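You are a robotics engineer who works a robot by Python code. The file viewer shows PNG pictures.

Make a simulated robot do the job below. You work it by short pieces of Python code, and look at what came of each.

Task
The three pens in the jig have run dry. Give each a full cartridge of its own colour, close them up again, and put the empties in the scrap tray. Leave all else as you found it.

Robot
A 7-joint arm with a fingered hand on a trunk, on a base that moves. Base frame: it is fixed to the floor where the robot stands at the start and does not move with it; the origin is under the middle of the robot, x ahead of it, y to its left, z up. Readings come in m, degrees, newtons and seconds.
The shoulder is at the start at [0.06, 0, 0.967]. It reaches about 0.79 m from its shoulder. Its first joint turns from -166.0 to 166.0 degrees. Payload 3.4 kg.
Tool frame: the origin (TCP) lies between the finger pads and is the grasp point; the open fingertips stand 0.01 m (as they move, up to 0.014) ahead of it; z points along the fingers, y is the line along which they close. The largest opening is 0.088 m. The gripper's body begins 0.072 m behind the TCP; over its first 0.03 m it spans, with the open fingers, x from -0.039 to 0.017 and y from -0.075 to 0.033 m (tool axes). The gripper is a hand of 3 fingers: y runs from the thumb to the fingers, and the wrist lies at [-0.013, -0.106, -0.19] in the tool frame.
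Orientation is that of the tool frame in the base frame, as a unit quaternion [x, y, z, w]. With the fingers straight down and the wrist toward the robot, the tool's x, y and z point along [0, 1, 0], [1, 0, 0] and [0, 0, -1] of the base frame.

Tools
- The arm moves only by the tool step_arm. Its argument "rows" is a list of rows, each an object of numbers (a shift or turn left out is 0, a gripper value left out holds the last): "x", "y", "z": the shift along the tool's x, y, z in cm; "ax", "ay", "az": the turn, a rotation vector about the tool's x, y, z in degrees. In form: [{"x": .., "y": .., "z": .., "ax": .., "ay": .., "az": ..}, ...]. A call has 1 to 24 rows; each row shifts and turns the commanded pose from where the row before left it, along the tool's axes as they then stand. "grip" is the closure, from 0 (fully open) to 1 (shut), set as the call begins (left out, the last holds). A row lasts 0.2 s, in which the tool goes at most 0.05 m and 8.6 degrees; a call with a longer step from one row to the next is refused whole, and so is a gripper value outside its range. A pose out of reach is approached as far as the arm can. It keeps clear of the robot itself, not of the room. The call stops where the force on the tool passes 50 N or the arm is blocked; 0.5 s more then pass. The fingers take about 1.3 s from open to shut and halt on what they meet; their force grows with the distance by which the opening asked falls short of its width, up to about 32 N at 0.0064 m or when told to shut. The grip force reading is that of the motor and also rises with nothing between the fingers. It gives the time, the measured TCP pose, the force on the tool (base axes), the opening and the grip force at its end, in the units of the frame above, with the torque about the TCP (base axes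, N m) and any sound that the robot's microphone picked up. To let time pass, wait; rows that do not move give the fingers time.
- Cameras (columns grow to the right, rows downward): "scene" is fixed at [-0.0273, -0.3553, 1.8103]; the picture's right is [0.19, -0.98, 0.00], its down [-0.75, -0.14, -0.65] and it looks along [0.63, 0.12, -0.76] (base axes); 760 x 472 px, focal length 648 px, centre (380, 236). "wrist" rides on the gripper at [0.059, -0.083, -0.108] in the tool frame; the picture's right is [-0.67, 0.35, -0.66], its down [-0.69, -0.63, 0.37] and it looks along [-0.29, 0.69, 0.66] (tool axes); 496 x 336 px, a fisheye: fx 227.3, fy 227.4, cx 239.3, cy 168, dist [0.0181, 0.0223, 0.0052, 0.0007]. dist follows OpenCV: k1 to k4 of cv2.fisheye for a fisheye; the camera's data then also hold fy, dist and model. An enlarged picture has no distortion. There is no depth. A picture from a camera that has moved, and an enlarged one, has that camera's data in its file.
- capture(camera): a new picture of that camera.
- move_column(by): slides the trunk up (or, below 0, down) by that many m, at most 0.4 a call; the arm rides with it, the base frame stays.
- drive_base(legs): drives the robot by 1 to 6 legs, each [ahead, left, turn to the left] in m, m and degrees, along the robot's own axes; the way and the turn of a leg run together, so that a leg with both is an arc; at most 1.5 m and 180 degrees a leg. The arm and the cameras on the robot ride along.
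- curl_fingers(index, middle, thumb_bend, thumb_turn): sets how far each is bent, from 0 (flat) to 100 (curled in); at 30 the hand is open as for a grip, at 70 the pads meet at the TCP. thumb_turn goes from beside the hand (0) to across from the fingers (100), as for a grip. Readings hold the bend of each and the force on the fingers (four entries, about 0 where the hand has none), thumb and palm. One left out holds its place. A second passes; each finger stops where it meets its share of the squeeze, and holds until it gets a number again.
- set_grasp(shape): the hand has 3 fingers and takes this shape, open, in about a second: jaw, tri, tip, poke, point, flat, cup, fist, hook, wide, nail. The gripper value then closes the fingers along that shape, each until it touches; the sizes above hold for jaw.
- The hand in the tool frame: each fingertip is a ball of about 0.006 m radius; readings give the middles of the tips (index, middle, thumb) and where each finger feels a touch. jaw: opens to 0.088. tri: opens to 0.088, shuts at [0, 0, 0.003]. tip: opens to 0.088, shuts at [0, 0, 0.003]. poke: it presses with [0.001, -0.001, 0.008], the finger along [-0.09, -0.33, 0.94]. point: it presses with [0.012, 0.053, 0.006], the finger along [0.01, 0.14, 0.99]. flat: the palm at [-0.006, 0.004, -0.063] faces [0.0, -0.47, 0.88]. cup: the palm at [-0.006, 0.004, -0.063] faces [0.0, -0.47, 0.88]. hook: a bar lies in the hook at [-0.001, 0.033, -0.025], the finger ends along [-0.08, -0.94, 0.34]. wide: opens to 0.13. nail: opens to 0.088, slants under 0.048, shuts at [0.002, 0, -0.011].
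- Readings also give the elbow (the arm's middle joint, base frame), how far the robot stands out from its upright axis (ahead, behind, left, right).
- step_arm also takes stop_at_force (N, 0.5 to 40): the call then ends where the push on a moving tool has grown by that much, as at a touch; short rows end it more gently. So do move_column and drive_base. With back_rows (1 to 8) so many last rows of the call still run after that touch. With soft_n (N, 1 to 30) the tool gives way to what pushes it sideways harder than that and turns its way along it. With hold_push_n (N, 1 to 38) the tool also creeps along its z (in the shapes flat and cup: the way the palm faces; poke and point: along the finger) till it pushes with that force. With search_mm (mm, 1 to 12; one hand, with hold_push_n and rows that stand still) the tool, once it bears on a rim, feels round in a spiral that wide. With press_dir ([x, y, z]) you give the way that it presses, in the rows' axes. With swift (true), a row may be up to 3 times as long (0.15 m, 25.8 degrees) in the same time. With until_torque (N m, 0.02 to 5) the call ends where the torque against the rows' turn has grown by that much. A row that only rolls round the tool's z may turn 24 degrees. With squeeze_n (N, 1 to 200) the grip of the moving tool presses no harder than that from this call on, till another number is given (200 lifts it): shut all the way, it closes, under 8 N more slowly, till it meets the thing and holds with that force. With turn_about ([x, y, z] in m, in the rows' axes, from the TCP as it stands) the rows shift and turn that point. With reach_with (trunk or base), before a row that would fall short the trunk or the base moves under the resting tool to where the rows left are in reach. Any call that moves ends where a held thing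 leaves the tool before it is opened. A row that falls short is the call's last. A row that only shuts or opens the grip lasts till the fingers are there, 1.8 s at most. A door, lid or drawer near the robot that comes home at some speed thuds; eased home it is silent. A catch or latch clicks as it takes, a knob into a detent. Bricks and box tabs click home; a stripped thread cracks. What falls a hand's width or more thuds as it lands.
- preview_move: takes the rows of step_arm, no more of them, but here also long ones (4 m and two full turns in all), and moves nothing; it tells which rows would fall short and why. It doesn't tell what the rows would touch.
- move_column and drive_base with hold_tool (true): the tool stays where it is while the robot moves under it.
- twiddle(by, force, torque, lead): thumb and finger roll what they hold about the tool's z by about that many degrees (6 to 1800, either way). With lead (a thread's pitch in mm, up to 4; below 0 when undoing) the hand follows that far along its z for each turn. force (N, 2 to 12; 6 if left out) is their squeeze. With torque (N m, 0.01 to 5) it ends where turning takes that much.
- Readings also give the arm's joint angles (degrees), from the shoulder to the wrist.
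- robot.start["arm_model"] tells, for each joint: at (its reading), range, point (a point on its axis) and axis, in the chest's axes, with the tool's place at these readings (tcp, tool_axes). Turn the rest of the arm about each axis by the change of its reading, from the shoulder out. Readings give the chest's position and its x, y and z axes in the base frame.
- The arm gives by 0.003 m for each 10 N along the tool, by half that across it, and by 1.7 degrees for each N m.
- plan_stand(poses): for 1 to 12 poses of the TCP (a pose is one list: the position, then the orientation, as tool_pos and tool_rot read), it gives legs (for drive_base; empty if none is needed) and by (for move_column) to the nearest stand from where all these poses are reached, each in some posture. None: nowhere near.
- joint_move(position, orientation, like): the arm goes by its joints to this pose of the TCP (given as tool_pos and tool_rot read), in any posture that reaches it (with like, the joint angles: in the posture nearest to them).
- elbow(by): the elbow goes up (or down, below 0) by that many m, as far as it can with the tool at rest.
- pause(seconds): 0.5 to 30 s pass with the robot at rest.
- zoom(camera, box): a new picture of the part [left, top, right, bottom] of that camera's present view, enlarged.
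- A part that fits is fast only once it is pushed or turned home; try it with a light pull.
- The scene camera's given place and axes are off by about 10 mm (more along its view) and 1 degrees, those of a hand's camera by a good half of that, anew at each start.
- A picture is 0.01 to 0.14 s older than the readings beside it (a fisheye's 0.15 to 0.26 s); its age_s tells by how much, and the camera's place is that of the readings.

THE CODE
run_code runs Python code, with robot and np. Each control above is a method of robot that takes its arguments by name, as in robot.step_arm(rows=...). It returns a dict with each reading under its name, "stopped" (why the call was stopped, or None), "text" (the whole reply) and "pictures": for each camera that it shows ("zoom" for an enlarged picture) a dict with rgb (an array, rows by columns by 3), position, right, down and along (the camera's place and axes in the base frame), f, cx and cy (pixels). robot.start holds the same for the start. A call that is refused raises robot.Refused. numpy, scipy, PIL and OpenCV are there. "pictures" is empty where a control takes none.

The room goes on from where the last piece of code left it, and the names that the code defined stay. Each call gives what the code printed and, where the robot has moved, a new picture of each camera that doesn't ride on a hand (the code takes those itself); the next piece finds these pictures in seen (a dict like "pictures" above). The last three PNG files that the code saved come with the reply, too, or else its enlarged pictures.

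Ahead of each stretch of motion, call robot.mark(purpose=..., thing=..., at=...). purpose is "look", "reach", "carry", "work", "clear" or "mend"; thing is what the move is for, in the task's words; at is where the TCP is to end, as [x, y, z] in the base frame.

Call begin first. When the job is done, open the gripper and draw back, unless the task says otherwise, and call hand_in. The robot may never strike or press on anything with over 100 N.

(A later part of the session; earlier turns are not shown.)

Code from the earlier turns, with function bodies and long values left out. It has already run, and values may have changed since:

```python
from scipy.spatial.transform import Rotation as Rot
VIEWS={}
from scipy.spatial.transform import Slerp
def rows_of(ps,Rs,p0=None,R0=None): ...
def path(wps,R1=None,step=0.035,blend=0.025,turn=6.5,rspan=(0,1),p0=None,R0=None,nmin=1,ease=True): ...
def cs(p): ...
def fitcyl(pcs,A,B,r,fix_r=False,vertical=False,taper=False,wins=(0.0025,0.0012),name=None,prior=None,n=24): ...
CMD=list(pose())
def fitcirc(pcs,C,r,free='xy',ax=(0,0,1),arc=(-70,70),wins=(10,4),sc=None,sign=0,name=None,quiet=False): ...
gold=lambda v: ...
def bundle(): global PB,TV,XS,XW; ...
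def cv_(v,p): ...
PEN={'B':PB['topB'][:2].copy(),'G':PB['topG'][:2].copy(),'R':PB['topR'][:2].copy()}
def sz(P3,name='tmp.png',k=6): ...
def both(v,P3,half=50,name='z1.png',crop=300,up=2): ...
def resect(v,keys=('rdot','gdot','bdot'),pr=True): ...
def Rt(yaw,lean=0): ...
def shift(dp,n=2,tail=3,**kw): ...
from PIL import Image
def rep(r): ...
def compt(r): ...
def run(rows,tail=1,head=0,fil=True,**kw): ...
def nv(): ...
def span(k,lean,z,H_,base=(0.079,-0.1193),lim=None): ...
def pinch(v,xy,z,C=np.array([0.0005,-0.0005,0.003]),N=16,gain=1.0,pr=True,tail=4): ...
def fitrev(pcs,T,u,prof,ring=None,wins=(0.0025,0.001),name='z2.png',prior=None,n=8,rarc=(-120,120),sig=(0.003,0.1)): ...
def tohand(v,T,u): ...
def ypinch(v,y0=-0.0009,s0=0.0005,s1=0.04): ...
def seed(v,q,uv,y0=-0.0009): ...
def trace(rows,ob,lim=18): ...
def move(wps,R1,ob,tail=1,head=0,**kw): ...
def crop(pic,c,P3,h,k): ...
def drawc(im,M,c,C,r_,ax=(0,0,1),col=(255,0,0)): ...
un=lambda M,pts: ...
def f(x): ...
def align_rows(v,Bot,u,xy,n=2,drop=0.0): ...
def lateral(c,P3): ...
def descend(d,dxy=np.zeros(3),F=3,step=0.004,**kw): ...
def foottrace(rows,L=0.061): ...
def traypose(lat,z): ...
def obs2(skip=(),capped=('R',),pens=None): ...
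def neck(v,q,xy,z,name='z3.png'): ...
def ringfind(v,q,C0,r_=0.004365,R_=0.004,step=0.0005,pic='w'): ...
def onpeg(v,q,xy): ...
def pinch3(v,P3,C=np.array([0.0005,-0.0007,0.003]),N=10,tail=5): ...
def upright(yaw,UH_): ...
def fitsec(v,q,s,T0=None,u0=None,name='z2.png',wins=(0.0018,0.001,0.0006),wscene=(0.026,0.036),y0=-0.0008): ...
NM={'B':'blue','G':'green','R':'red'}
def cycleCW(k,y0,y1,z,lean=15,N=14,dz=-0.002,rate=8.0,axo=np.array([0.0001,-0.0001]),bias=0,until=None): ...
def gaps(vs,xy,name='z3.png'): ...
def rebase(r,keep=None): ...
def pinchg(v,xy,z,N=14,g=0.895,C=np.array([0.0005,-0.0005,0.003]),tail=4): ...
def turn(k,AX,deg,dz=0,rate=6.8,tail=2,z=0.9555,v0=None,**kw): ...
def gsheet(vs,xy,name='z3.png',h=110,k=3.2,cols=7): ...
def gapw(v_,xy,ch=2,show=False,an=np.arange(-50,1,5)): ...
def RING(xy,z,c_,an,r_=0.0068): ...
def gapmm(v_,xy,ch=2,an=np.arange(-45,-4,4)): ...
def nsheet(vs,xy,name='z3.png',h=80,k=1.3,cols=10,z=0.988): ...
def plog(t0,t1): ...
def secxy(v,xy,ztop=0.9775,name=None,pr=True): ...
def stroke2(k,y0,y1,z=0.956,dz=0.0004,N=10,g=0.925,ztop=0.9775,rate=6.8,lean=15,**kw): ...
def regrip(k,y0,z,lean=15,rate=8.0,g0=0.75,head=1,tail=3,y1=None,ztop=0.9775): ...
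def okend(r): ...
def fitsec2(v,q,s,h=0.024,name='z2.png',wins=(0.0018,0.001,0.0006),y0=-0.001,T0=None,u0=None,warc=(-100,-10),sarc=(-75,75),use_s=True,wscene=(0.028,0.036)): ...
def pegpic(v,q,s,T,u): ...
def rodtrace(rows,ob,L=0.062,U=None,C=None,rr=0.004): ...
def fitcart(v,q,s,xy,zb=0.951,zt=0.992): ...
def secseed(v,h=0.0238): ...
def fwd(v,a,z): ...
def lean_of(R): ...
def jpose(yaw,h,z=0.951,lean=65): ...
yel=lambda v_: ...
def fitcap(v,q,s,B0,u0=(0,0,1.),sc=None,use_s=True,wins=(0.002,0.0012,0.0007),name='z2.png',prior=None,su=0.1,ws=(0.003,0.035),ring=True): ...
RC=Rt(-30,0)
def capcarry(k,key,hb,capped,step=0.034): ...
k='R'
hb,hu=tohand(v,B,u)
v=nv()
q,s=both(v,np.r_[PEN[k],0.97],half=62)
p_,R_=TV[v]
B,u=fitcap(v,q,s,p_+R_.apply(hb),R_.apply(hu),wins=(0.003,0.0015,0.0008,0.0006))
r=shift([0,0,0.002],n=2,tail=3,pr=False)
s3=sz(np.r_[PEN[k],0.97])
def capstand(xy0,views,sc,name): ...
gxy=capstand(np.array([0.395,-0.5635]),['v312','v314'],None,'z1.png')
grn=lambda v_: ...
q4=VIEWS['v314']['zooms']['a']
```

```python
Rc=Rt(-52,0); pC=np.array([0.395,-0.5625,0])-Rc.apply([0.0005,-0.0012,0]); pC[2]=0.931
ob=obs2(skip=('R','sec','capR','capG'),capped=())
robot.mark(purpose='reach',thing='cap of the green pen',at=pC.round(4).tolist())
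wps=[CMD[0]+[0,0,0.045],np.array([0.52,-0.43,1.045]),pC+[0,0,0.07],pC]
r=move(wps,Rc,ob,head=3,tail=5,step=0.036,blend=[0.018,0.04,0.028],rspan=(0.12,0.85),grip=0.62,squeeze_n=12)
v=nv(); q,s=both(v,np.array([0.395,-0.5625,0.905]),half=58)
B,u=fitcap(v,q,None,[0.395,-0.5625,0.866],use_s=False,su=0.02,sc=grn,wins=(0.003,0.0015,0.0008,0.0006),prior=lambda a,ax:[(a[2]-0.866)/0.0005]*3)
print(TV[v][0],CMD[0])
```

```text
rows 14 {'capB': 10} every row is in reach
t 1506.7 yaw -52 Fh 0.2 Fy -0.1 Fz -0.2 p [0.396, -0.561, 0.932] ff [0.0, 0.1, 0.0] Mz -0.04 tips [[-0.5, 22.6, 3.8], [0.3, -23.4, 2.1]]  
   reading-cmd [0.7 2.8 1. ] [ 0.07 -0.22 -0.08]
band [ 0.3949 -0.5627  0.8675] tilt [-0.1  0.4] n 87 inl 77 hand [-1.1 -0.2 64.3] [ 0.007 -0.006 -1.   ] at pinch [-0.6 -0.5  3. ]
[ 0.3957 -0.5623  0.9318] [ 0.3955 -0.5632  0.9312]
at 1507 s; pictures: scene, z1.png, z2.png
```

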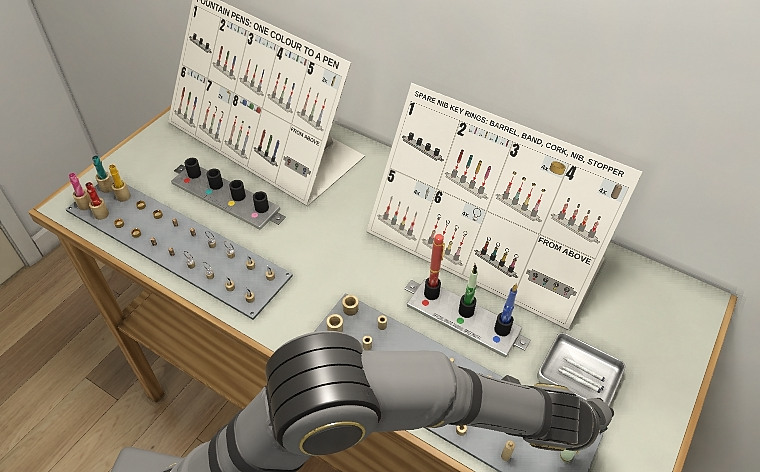

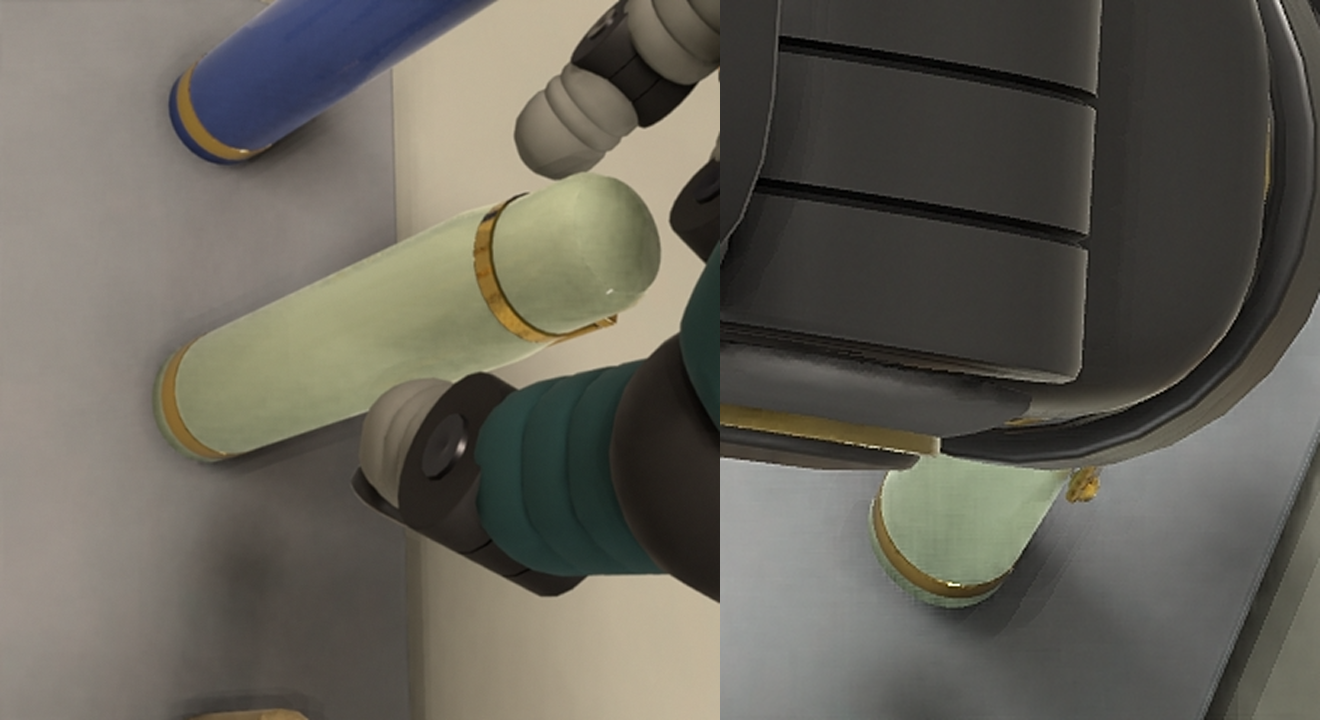

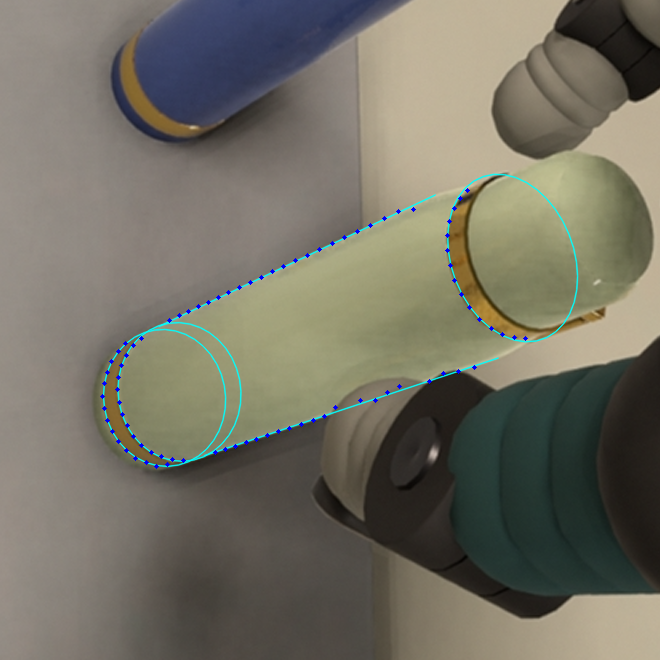

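```python
B,u=fitcap(v,q,s,B,u,use_s=True,su=0.02,sc=grn,wins=(0.002,0.0012,0.0008,0.0006),ws=(0.003,0.018),name='z3.png')
hb,hu=tohand(v,B,u); c0=hb-hu*(hb[2]-0.003)/hu[2]
lag=CMD[1].inv().apply(TV[v][0]-CMD[0]); dx=float(np.clip(c0[0]-0.0003+0.5*lag[0],-0.002,0.002)); print('dx',dx)
d=CMD[1].apply([dx,0,0])
robot.mark(purpose='reach',thing='cap of the green pen',at=(CMD[0]+d).round(4).tolist())
r=shift(d,n=1,tail=8,pr=False,grip=1.0,squeeze_n=12); print(compt(r),r.get('mean force'),r['finger_gap'])
v=nv(); q,s=both(v,np.array([0.395,-0.5625,0.905]),half=58)
B,u=fitcap(v,q,s,B,u,use_s=True,su=0.03,sc=grn,wins=(0.003,0.0015,0.0008,0.0006),ws=(0.003,0.018))
print(TV[v][0],CMD[0])
```

```text
band [ 0.395  -0.5639  0.8652] tilt [ 0.1 -0.2] n 111 inl 88 hand [-1.7  0.8 66.5] [ 0.003  0.005 -1.   ] at pinch [-1.6  1.1  3. ]
dx -0.0015075650989221127
t 1508.8 yaw -52 Fh -0.3 Fy 0.1 Fz 0.7 p [0.394, -0.5637, 0.932] ff [11.3, 0.0, 10.7] Mz 0.01 tips [[2.0, 10.0, 2.7], [-0.2, -12.9, 2.6]]   [-0.17, -0.24, 0.7] 0.0136
band [ 0.3937 -0.5634  0.8651] tilt [0.8 0.9] n 107 inl 100 hand [-0.3 -1.  66.6] [ 0.023  0.    -1.   ] at pinch [ 1.2 -0.9  3. ]
[ 0.3942 -0.5639  0.9318] [ 0.3943 -0.5641  0.9312]
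at 1509 s; pictures: scene, z3.png, z1.png, z2.png
```

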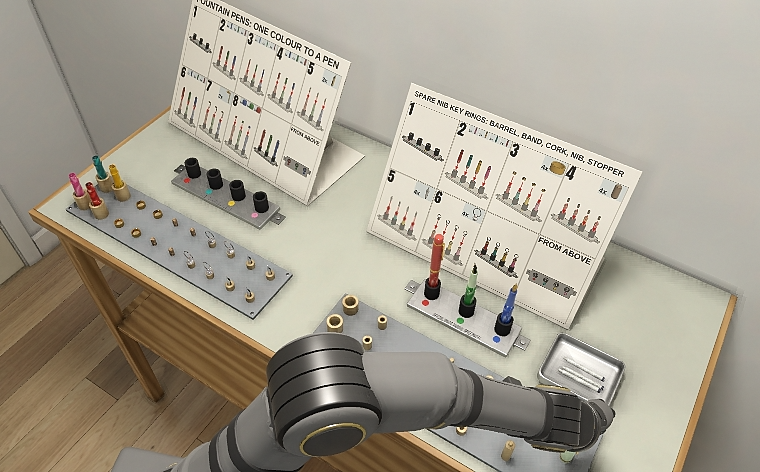

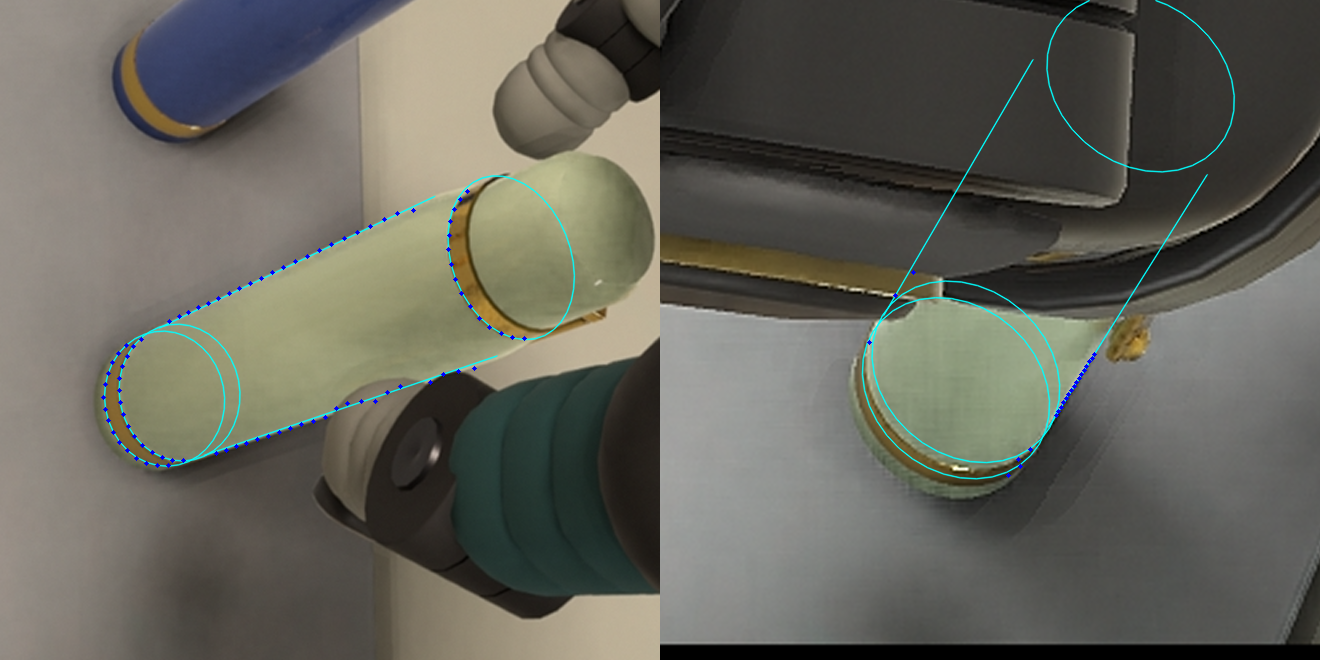

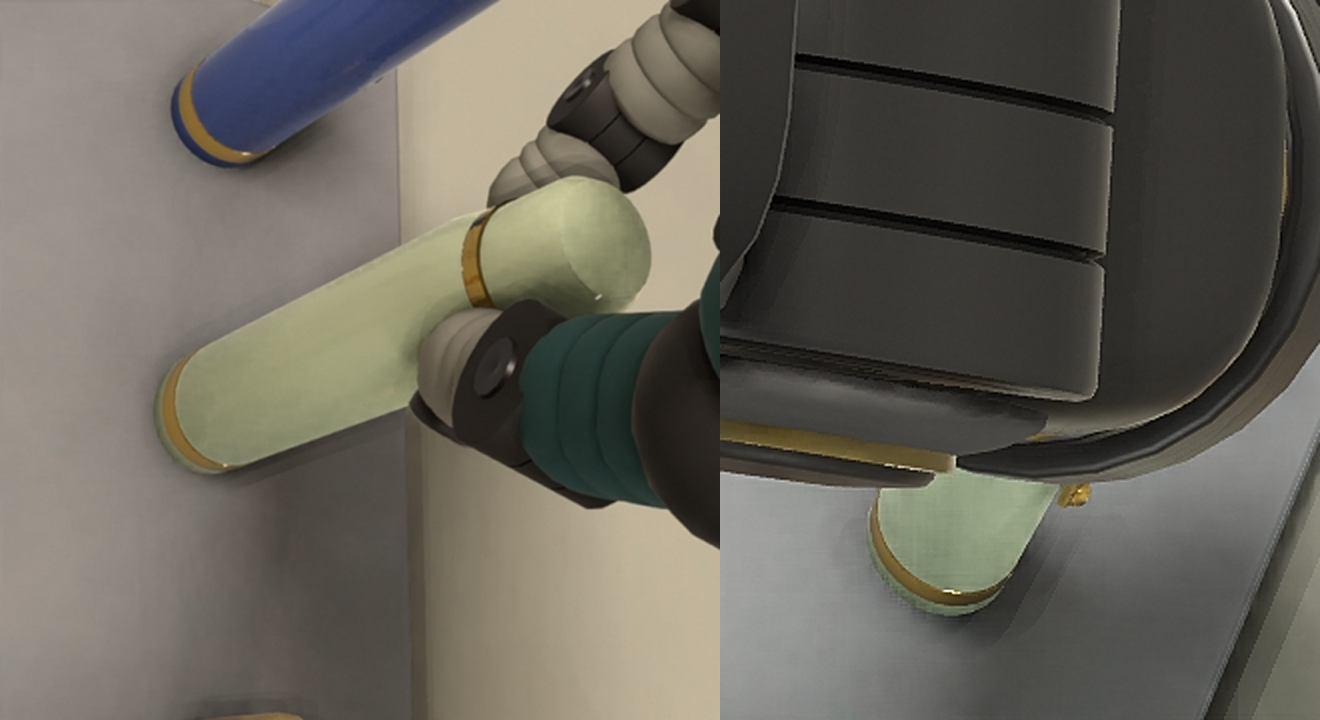

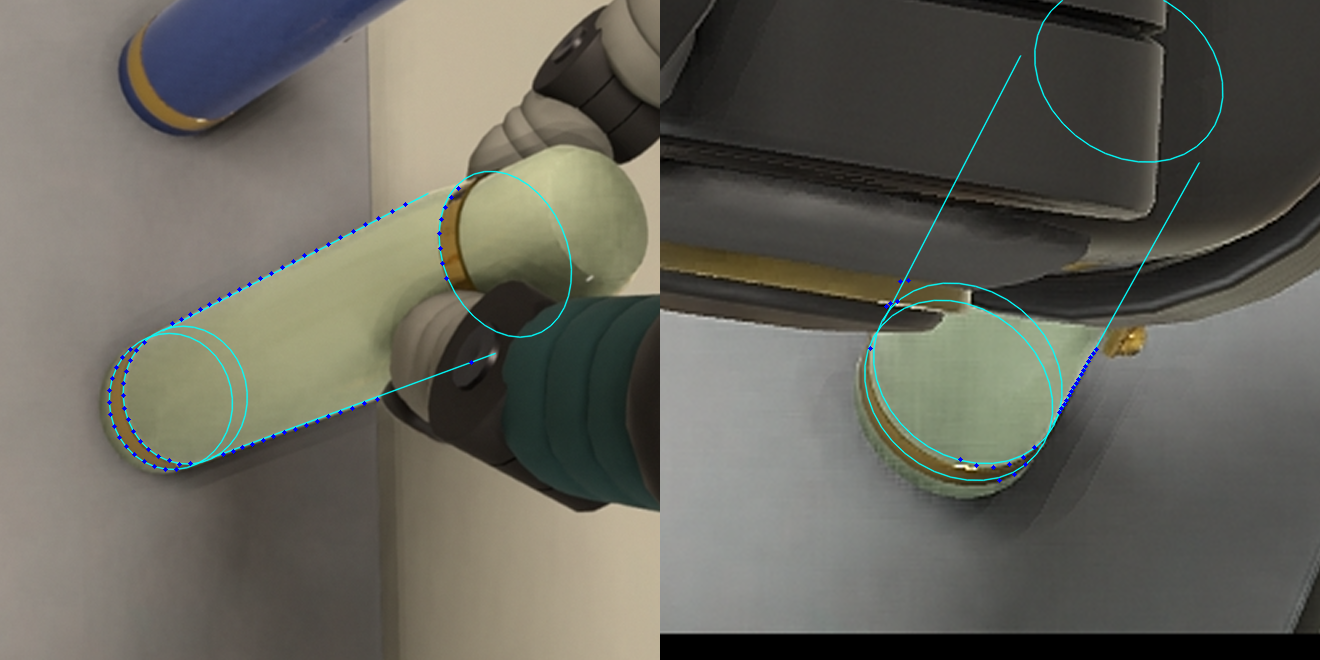

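```python
k='G'; hb,hu=tohand(v,B,u)
# hold the cap upright on arrival
def uprightR(R,hu):
    uw=R.apply(hu); w=np.cross(uw,[0,0,1.]); return Rot.from_rotvec(w/max(np.linalg.norm(w),1e-9)*np.arcsin(np.linalg.norm(w)))*R
def capcarry2(k,key,hb,hu,capped,step=0.034):
    R1=uprightR(RC,np.array(hu)*[0.6,0.6,1]/np.linalg.norm(np.array(hu)*[0.6,0.6,1])); pH=np.r_[PEN[k],1.0175]-R1.apply(hb)
    p0=CMD[0]; dv=(pH-p0)*[1,1,0]; dv/=np.linalg.norm(dv)
    wps=[p0+[0,0,0.085],np.r_[(pH-dv*0.07)[:2],pH[2]+0.02],pH+[0,0,0.014],pH]
    ob=obs2(skip=(k,'sec')+key,capped=capped)
    rows=path(wps,R1,p0=CMD[0],R0=CMD[1],step=step,blend=[0.03,0.03,0.012],rspan=(0.15,0.85))
    w=rodtrace(rows,obs2(skip=('sec',)+key,capped=capped),L=0.063,U=np.array([0,0,-1.]),C=np.array([0,-0.001,0.003]),rr=0.009); print(len(rows),trace(rows,ob),w)
    assert all(d>12 for n,d in w.items() if n!=k)
    return pH,R1,wps,ob
pH,R1,wps,ob=capcarry2(k,('capR','capG'),hb+[0.0008,0,0],hu,('R',))
robot.mark(purpose='carry',thing='cap of the green pen',at=pH.round(4).tolist())
r=move(wps,R1,ob,tail=6,step=0.034,blend=[0.03,0.03,0.012],rspan=(0.15,0.85))
v=nv(); q,s=both(v,np.r_[PEN[k],1.035],half=62); resect(v)
p_,R_=TV[v]; B,u=fitcap(v,q,s,p_+R_.apply(hb),R_.apply(hu),sc=grn,wins=(0.003,0.002,0.0012,0.0008))
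print(TV[v][0],CMD[0],'mouth',B-u*0.007-np.r_[PEN[k],1.001])
s0=VIEWS['v46']['scene']; a0,_=crop(s0,cs(s0),np.r_[PEN[k],0.975],230,1.8); a1,_=crop(s,cs(s),B+u*0.035,230,1.8); Image.fromarray(np.hstack([a0,a1])).save('z3.png')
```

```text
13 {'capB': 26} {'capB': 26, 'B': 36, 'G': 7}
rows 13 {'capB': 26} every row is in reach
t 1512.7 yaw -30 Fh 0.0 Fy 0.3 Fz -0.5 p [0.6237, -0.3857, 1.0855] ff [9.7, 0.0, 9.6] Mz 0.01 tips [[2.0, 10.0, 2.7], [0.9, -12.6, 1.8]]  
   reading-cmd [-1.1  0.4  1.4] [-0.23 -0.15  0.26]
resect ['rdot', 'gdot', 'bdot'] [1.3, 1.33, 1.31] [ 0.6243 -0.386   1.0851] [0.  0.1 0. ] [0. 0. 0.] res [-0.1  0.1 -0.2 -0.2  0.2  0.1]
band [ 0.6222 -0.3813  1.0178] tilt [ 1.7 -2.3] n 124 inl 92 hand [ 2.2 -4.4 67.2] [-0.007  0.048 -0.999] at pinch [ 1.7 -1.3  3. ]
[ 0.6243 -0.386   1.0851] [ 0.6246 -0.386   1.0844] mouth [-0.0027  0.0034  0.0098]
at 1513 s; pictures: scene, z1.png, z2.png, z3.png
```

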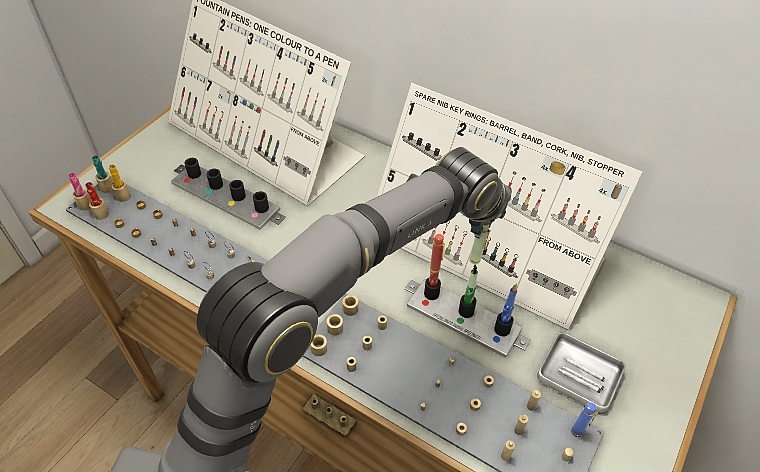

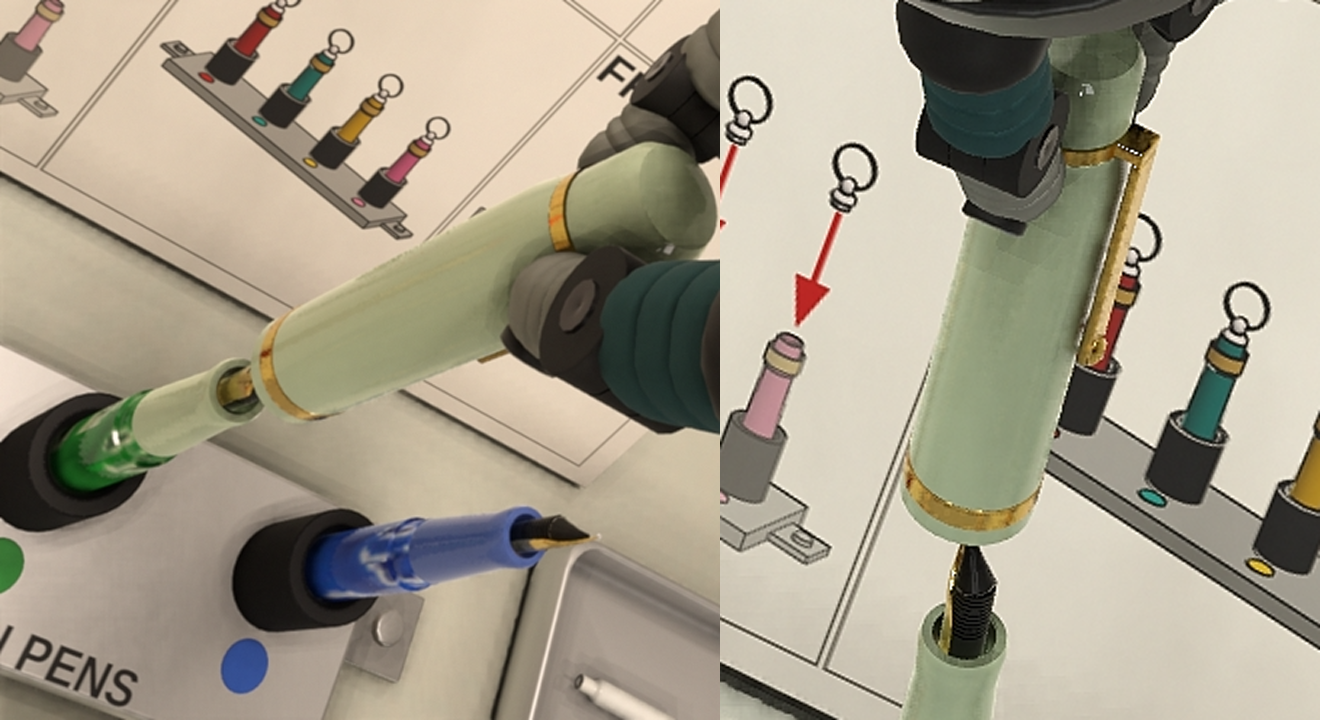

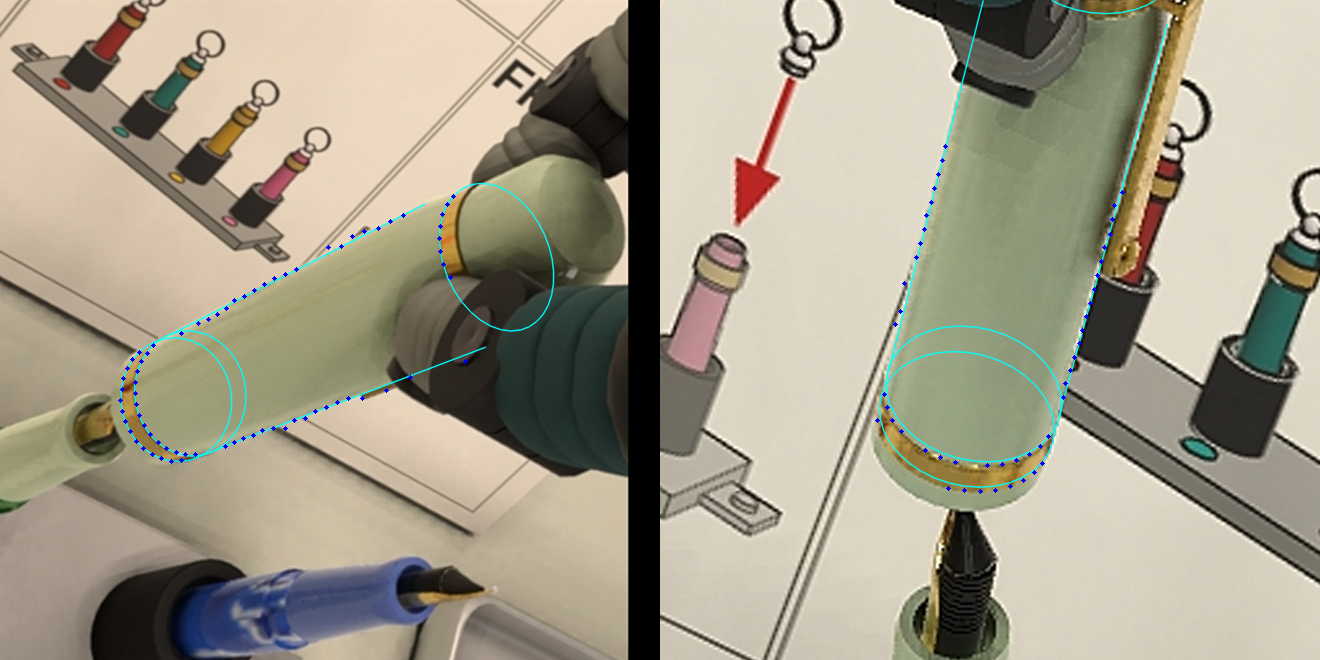

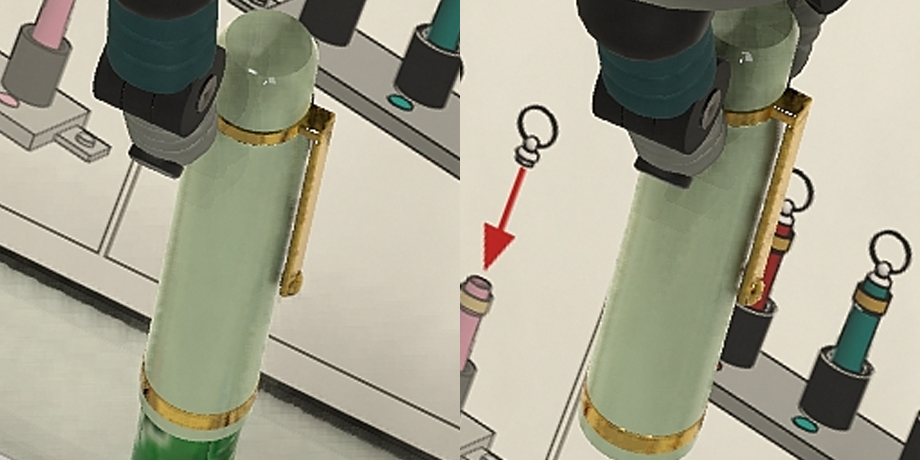

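```python
def capalign(k,v,B,u,sc,drop=0.011):
    p1,R1=align_rows(v,B-u*0.007,u,PEN[k],drop=drop); p1=p1+0.5*(TV[v][0]-CMD[0])*[1,1,0]
    robot.mark(purpose='carry',thing='cap of the %s pen'%NM[k],at=p1.round(4).tolist())
    pm=p1+[0,0,drop*0.64]
    rows=rows_of([CMD[0]+(pm-CMD[0])*0.5,pm,p1],[Slerp([0,1],Rot.concatenate([CMD[1],R1]))(0.5),R1,R1],CMD[0],CMD[1])
    r=run(rows,tail=4); hb,hu=tohand(v,B,u)
    v=nv(); q,s=both(v,np.r_[PEN[k],1.025],half=62); resect(v)
    p_,R_=TV[v]; B,u=fitcap(v,q,s,p_+R_.apply(hb),R_.apply(hu),sc=sc,wins=(0.0025,0.0018,0.0012,0.0009))
    print(TV[v][0],CMD[0],'mouth',B-u*0.007-np.r_[PEN[k],1.001]); return v,q,s,B,u
v,q,s,B,u=capalign(k,v,B,u,grn,drop=0.010)
```

```text
t 1514.2 yaw -30 Fh 0.0 Fy -0.2 Fz -0.3 p [0.6255, -0.3856, 1.0745] ff [9.7, 0.1, 9.7] Mz 0.04 tips [[2.0, 10.0, 2.7], [0.9, -12.6, 1.8]]  
   reading-cmd [ 0.5  0.9 -0.1] [-0.12  0.17  0.18]
resect ['rdot', 'gdot', 'bdot'] [1.3, 1.32, 1.32] [ 0.6255 -0.3859  1.0747] [0.3 0.3 0.1] [ 0.01 -0.01 -0.01] res [-0.2 -0.5 -0.1 -0.1  0.2  0.2]
band [ 0.6252 -0.3836  1.0072] tilt [ 0.2 -0.2] n 124 inl 90 hand [ 2.4 -4.4 67.4] [-0.01   0.049 -0.999] at pinch [ 1.8 -1.2  3. ]
[ 0.6255 -0.3859  1.0747] [ 0.6251 -0.3863  1.0746] mouth [ 0.0005  0.0008 -0.0008]
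at 1514 s; pictures: scene, z1.png, z2.png
```

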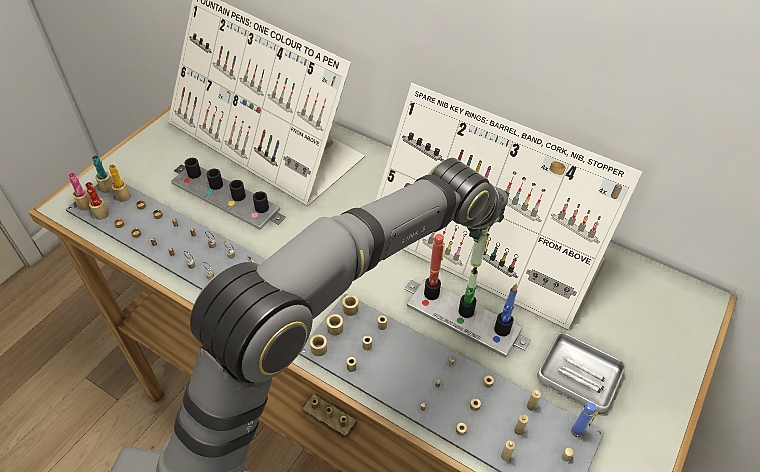

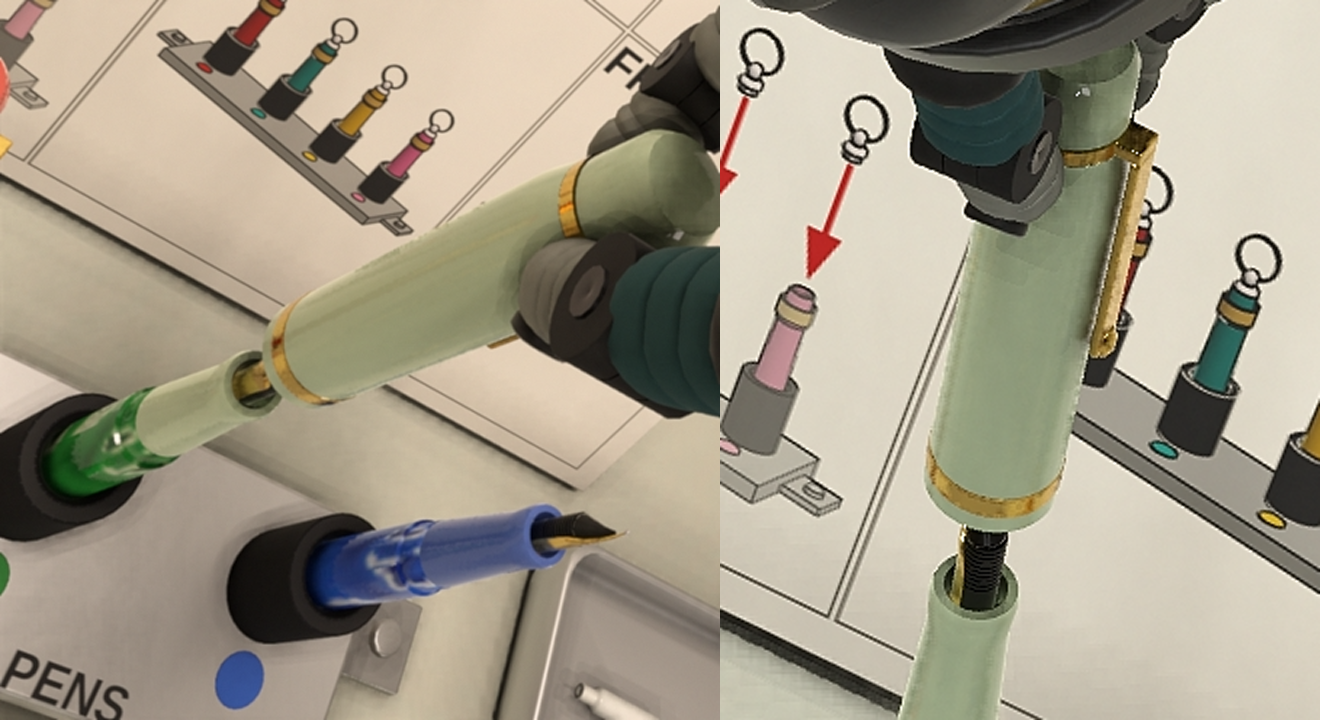

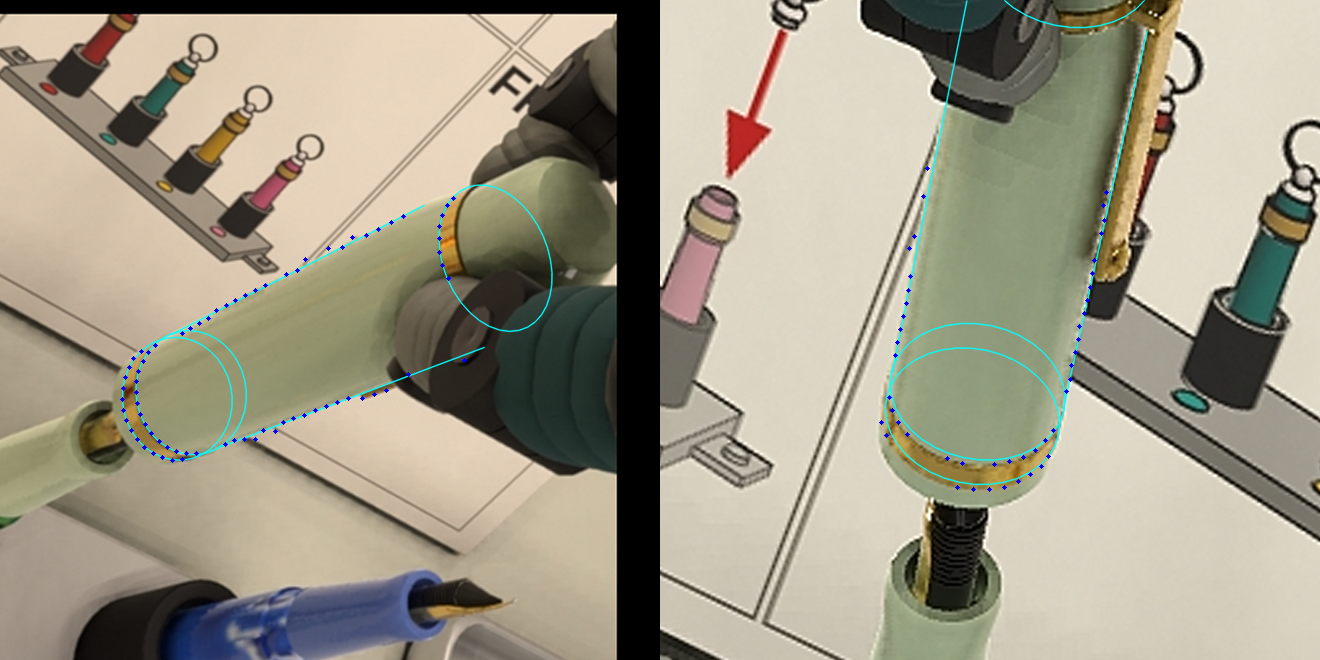

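```python
def capdown(k,v,B,u,sc,dxy):
    robot.mark(purpose='carry',thing='cap of the %s pen'%NM[k],at=[float(CMD[0][0]),float(CMD[0][1]),round(float(CMD[0][2]-(B[2]-0.9405)),4)])
    r=descend(B[2]-0.9405+0.0025,dxy=np.array(dxy),F=3,step=0.005)
    hb,hu=tohand(v,B,u)
    v=nv(); q,s=both(v,np.r_[PEN[k],0.97],half=62); resect(v)
    p_,R_=TV[v]; B,u=fitcap(v,q,s,p_+R_.apply(hb),R_.apply(hu),sc=sc,wins=(0.003,0.0018,0.0012,0.0008))
    print(TV[v][0],CMD[0]); return r,v,q,s,B,u
r,v,q,s,B,u=capdown(k,v,B,u,grn,[0,-0.0006,0])
```

```text
t 1518.0 yaw -30 Fh 0.8 Fy -0.7 Fz 0.8 p [0.6243, -0.3875, 1.0087] ff [9.7, 0.0, 10.2] Mz 0.0 tips [[2.0, 10.0, 2.7], [0.9, -12.6, 1.8]] snap stopped in row 14: the force on the tool changed by as much as was asked; the commanded pose now lies on the row's line, as far along as the tool got
resect ['rdot', 'gdot', 'bdot'] [1.32, 1.34, 1.34] [ 0.6251 -0.3869  1.0085] [ 0.1  0.4 -0.2] [ 0.01 -0.01 -0.  ] res [ 0.2  0.1 -0.3 -0.2 -0.1 -0. ]
band [ 0.6248 -0.3847  0.9402] tilt [ 0.5 -0.6] n 135 inl 89 hand [ 2.3 -4.4 68.2] [-0.014  0.057 -0.998] at pinch [ 1.4 -0.6  3. ]
[ 0.6251 -0.3869  1.0085] [ 0.6251 -0.3869  1.0087]
at 1518 s; pictures: scene, z1.png, z2.png
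```

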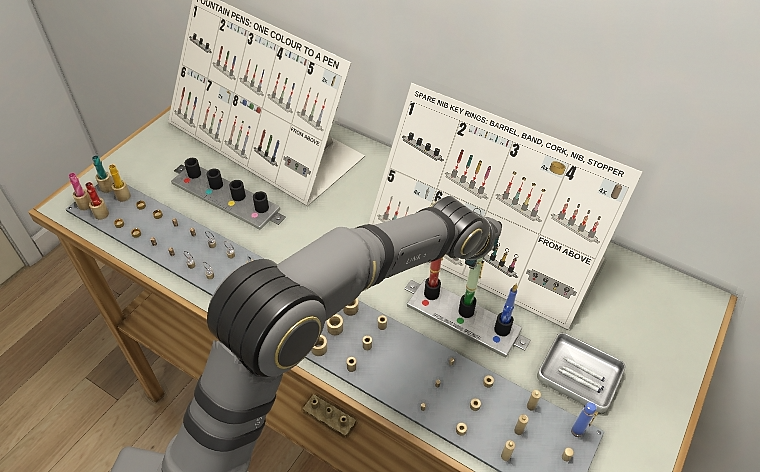

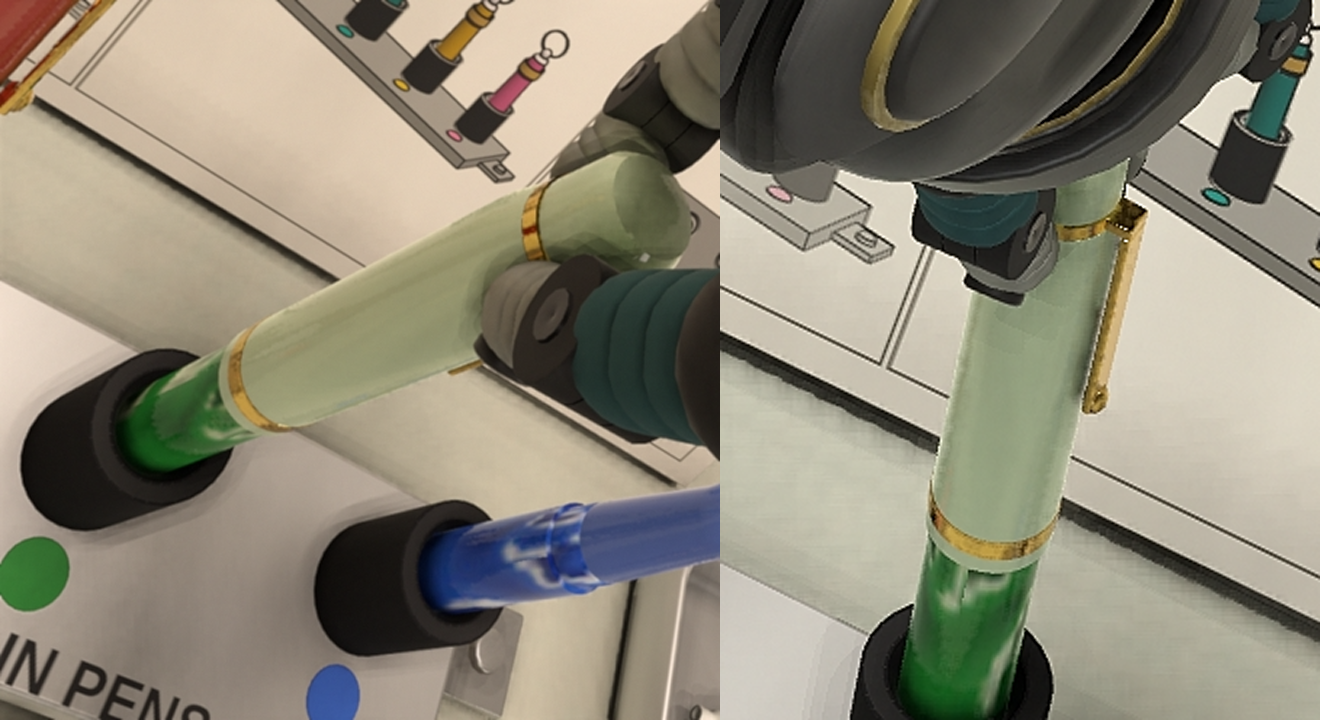

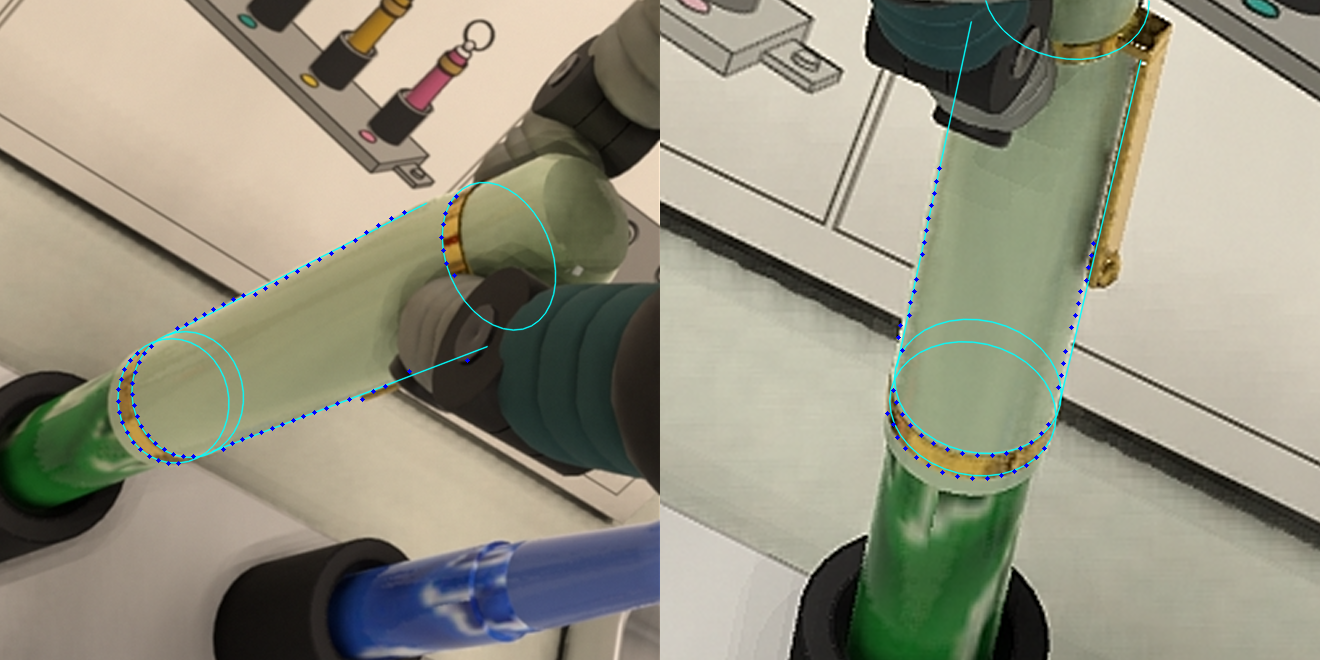

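```python
robot.mark(purpose='work',thing='cap of the green pen',at=(CMD[0]+[0,0,0.002]).round(4).tolist())
r=shift([0,0,0.002],n=2,tail=3,pr=False); print(compt(r),r.get('mean force'))
s3=sz(np.r_[PEN[k],0.97]); Cb,_=fitcirc([(s3,cs(s3))],B,0.009,free='z',sc=grn,sign=1,wins=(6,3))
Cb0,_=fitcirc([(VIEWS['v46']['scene'],cs(VIEWS['v46']['scene']))],B,0.009,free='z',sc=grn,sign=1,wins=(6,3))
vG=[n for n in TV if n in VIEWS and abs(TV[n][0][0]-0.395)<0.002 and abs(TV[n][0][2]-0.9318)<0.002]; print(vG)
for n in vG:
    q4=VIEWS[n]['zooms']['a']; Cg,_=fitcirc([(q4,cv_(n,q4))],np.r_[0.4405,-0.5812,0.8655],0.009,free='xy',sc=gold,sign=1,wins=(8,3),name='z2.png')
s4=sz(np.array([0.4405,-0.5812,0.9])); Cs,_=fitcirc([(s4,cs(s4))],np.r_[0.4405,-0.5812,0.8655],0.009,free='xy',sc=gold,sign=1,wins=(8,3),name='z3.png')
```

```text
t 1519.2 yaw -30 Fh 0.4 Fy -0.7 Fz -0.2 p [0.624, -0.3874, 1.0102] ff [8.8, 0.1, 9.6] Mz -0.01 tips [[2.5, 7.2, 2.3], [1.5, -11.6, 2.3]]   [-0.4, 0.69, -0.22]
circle [ 0.6248 -0.3847  0.9396] dia mm 18.00 n 21 inl 15
circle [ 0.6248 -0.3847  0.9394] dia mm 18.00 n 21 inl 8
['v319', 'v320']
circle [ 0.4392 -0.5801  0.8655] dia mm 18.00 n 21 inl 20
circle [ 0.439  -0.5799  0.8655] dia mm 18.00 n 21 inl 20
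circle [ 0.4384 -0.5796  0.8655] dia mm 18.00 n 21 inl 20
at 1519 s; pictures: scene, z2.png, tmp.png, z3.png
```

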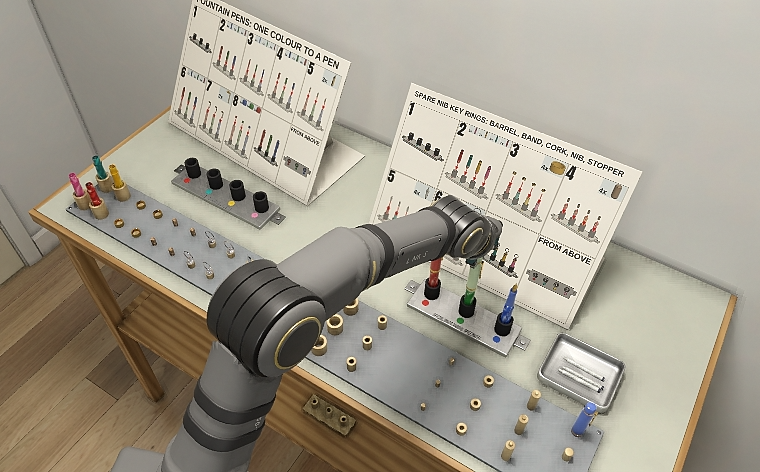

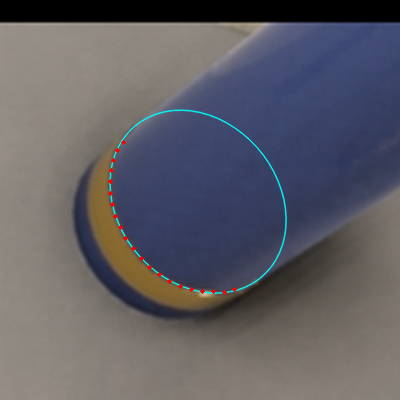

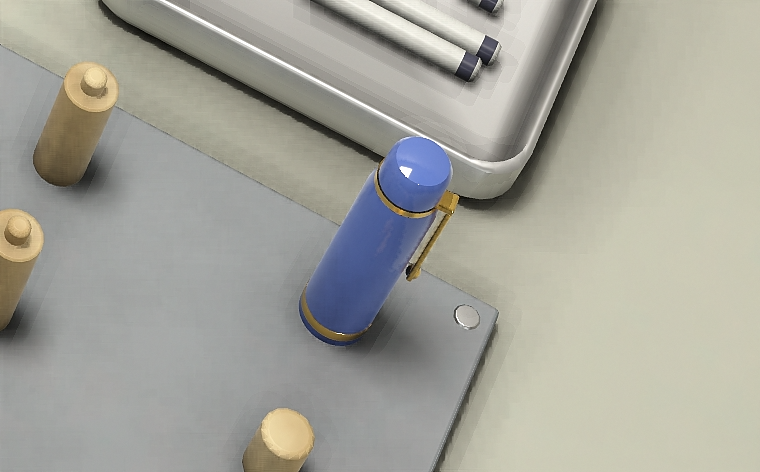

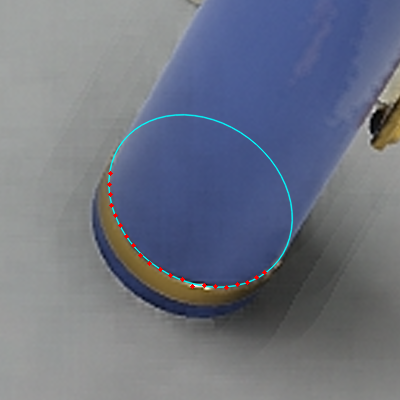

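```python
v=nv(); q,s=both(v,np.r_[PEN[k],0.99],half=50); resect(v); print(TV[v][0],CMD[0]); print(tohand(v,np.r_[PEN[k],TV[v][0][2]-0.003],np.array([0,0,1.])))
```

```text
resect ['rdot', 'gdot', 'bdot'] [1.33, 1.34, 1.33] [ 0.6247 -0.3873  1.0106] [0.2 0.1 0. ] [ 0.01 -0.01 -0.01] res [ 0.  -0.3 -0.1 -0.1  0.   0.2]
[ 0.6247 -0.3873  1.0106] [ 0.6251 -0.3869  1.0107]
(array([ 0.0025, -0.0016,  0.0029]), array([-0.0097,  0.0448, -0.9989]))
at 1519 s; pictures: z1.png
```

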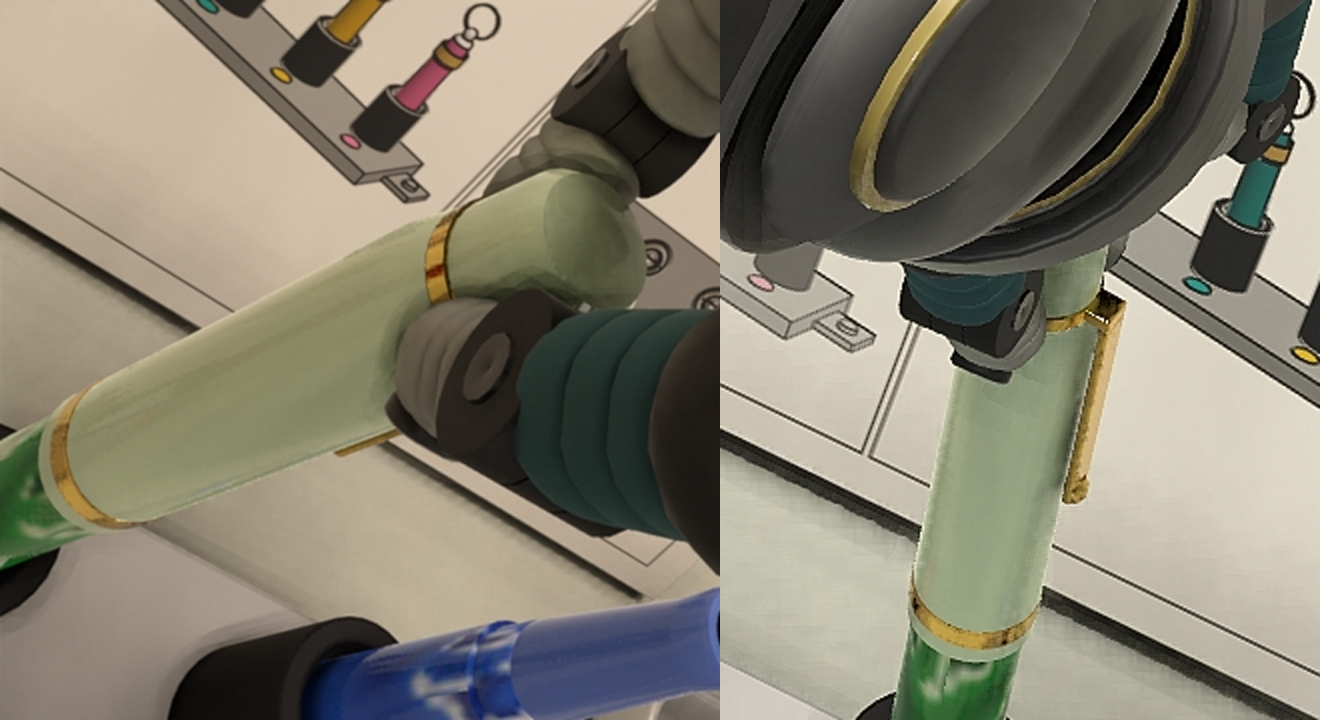

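```python
Rc=Rt(-30,0); pC=np.array([0.4390,-0.5802,0])-Rc.apply([0.0003,-0.0012,0]); pC[2]=0.929
ob=obs2(skip=('G','sec','capR','capG','capB'),capped=('R',))
robot.mark(purpose='reach',thing='cap of the blue pen',at=pC.round(4).tolist())
wps=[CMD[0]+[0,0,0.045],np.array([0.53,-0.475,1.05]),pC+[0,0,0.072],pC]
r=move(wps,Rc,ob,head=3,tail=5,step=0.036,blend=[0.018,0.04,0.028],rspan=(0.12,0.85),grip=0.62,squeeze_n=12)
v=nv(); q,s=both(v,np.array([0.439,-0.580,0.905]),half=58)
B,u=fitcap(v,q,s,[0.439,-0.580,0.8655],use_s=True,su=0.02,sc=gold,wins=(0.003,0.002,0.0012,0.0008),ws=(0.003,0.018))
print(TV[v][0],CMD[0])
```

```text
rows 12 {} every row is in reach
t 1524.3 yaw -30 Fh 0.3 Fy 0.0 Fz -0.3 p [0.4393, -0.5822, 0.9271] ff [0.2, 0.0, 0.0] Mz 0.0 tips [[-0.7, 21.7, 3.1], [0.6, -23.6, 1.7]]  
   reading-cmd [-0.6 -1.1 -1.9] [-0.2  -0.11  0.26]
band [ 0.4386 -0.58    0.8655] tilt [ 0.2 -0.3] n 100 inl 80 hand [ 1.1 -2.  62.5] [-0.004  0.008 -1.   ] at pinch [ 0.9 -1.5  3. ]
[ 0.4398 -0.5818  0.928 ] [ 0.4398 -0.5813  0.9286]
at 1524 s; pictures: scene, z1.png, z2.png
```

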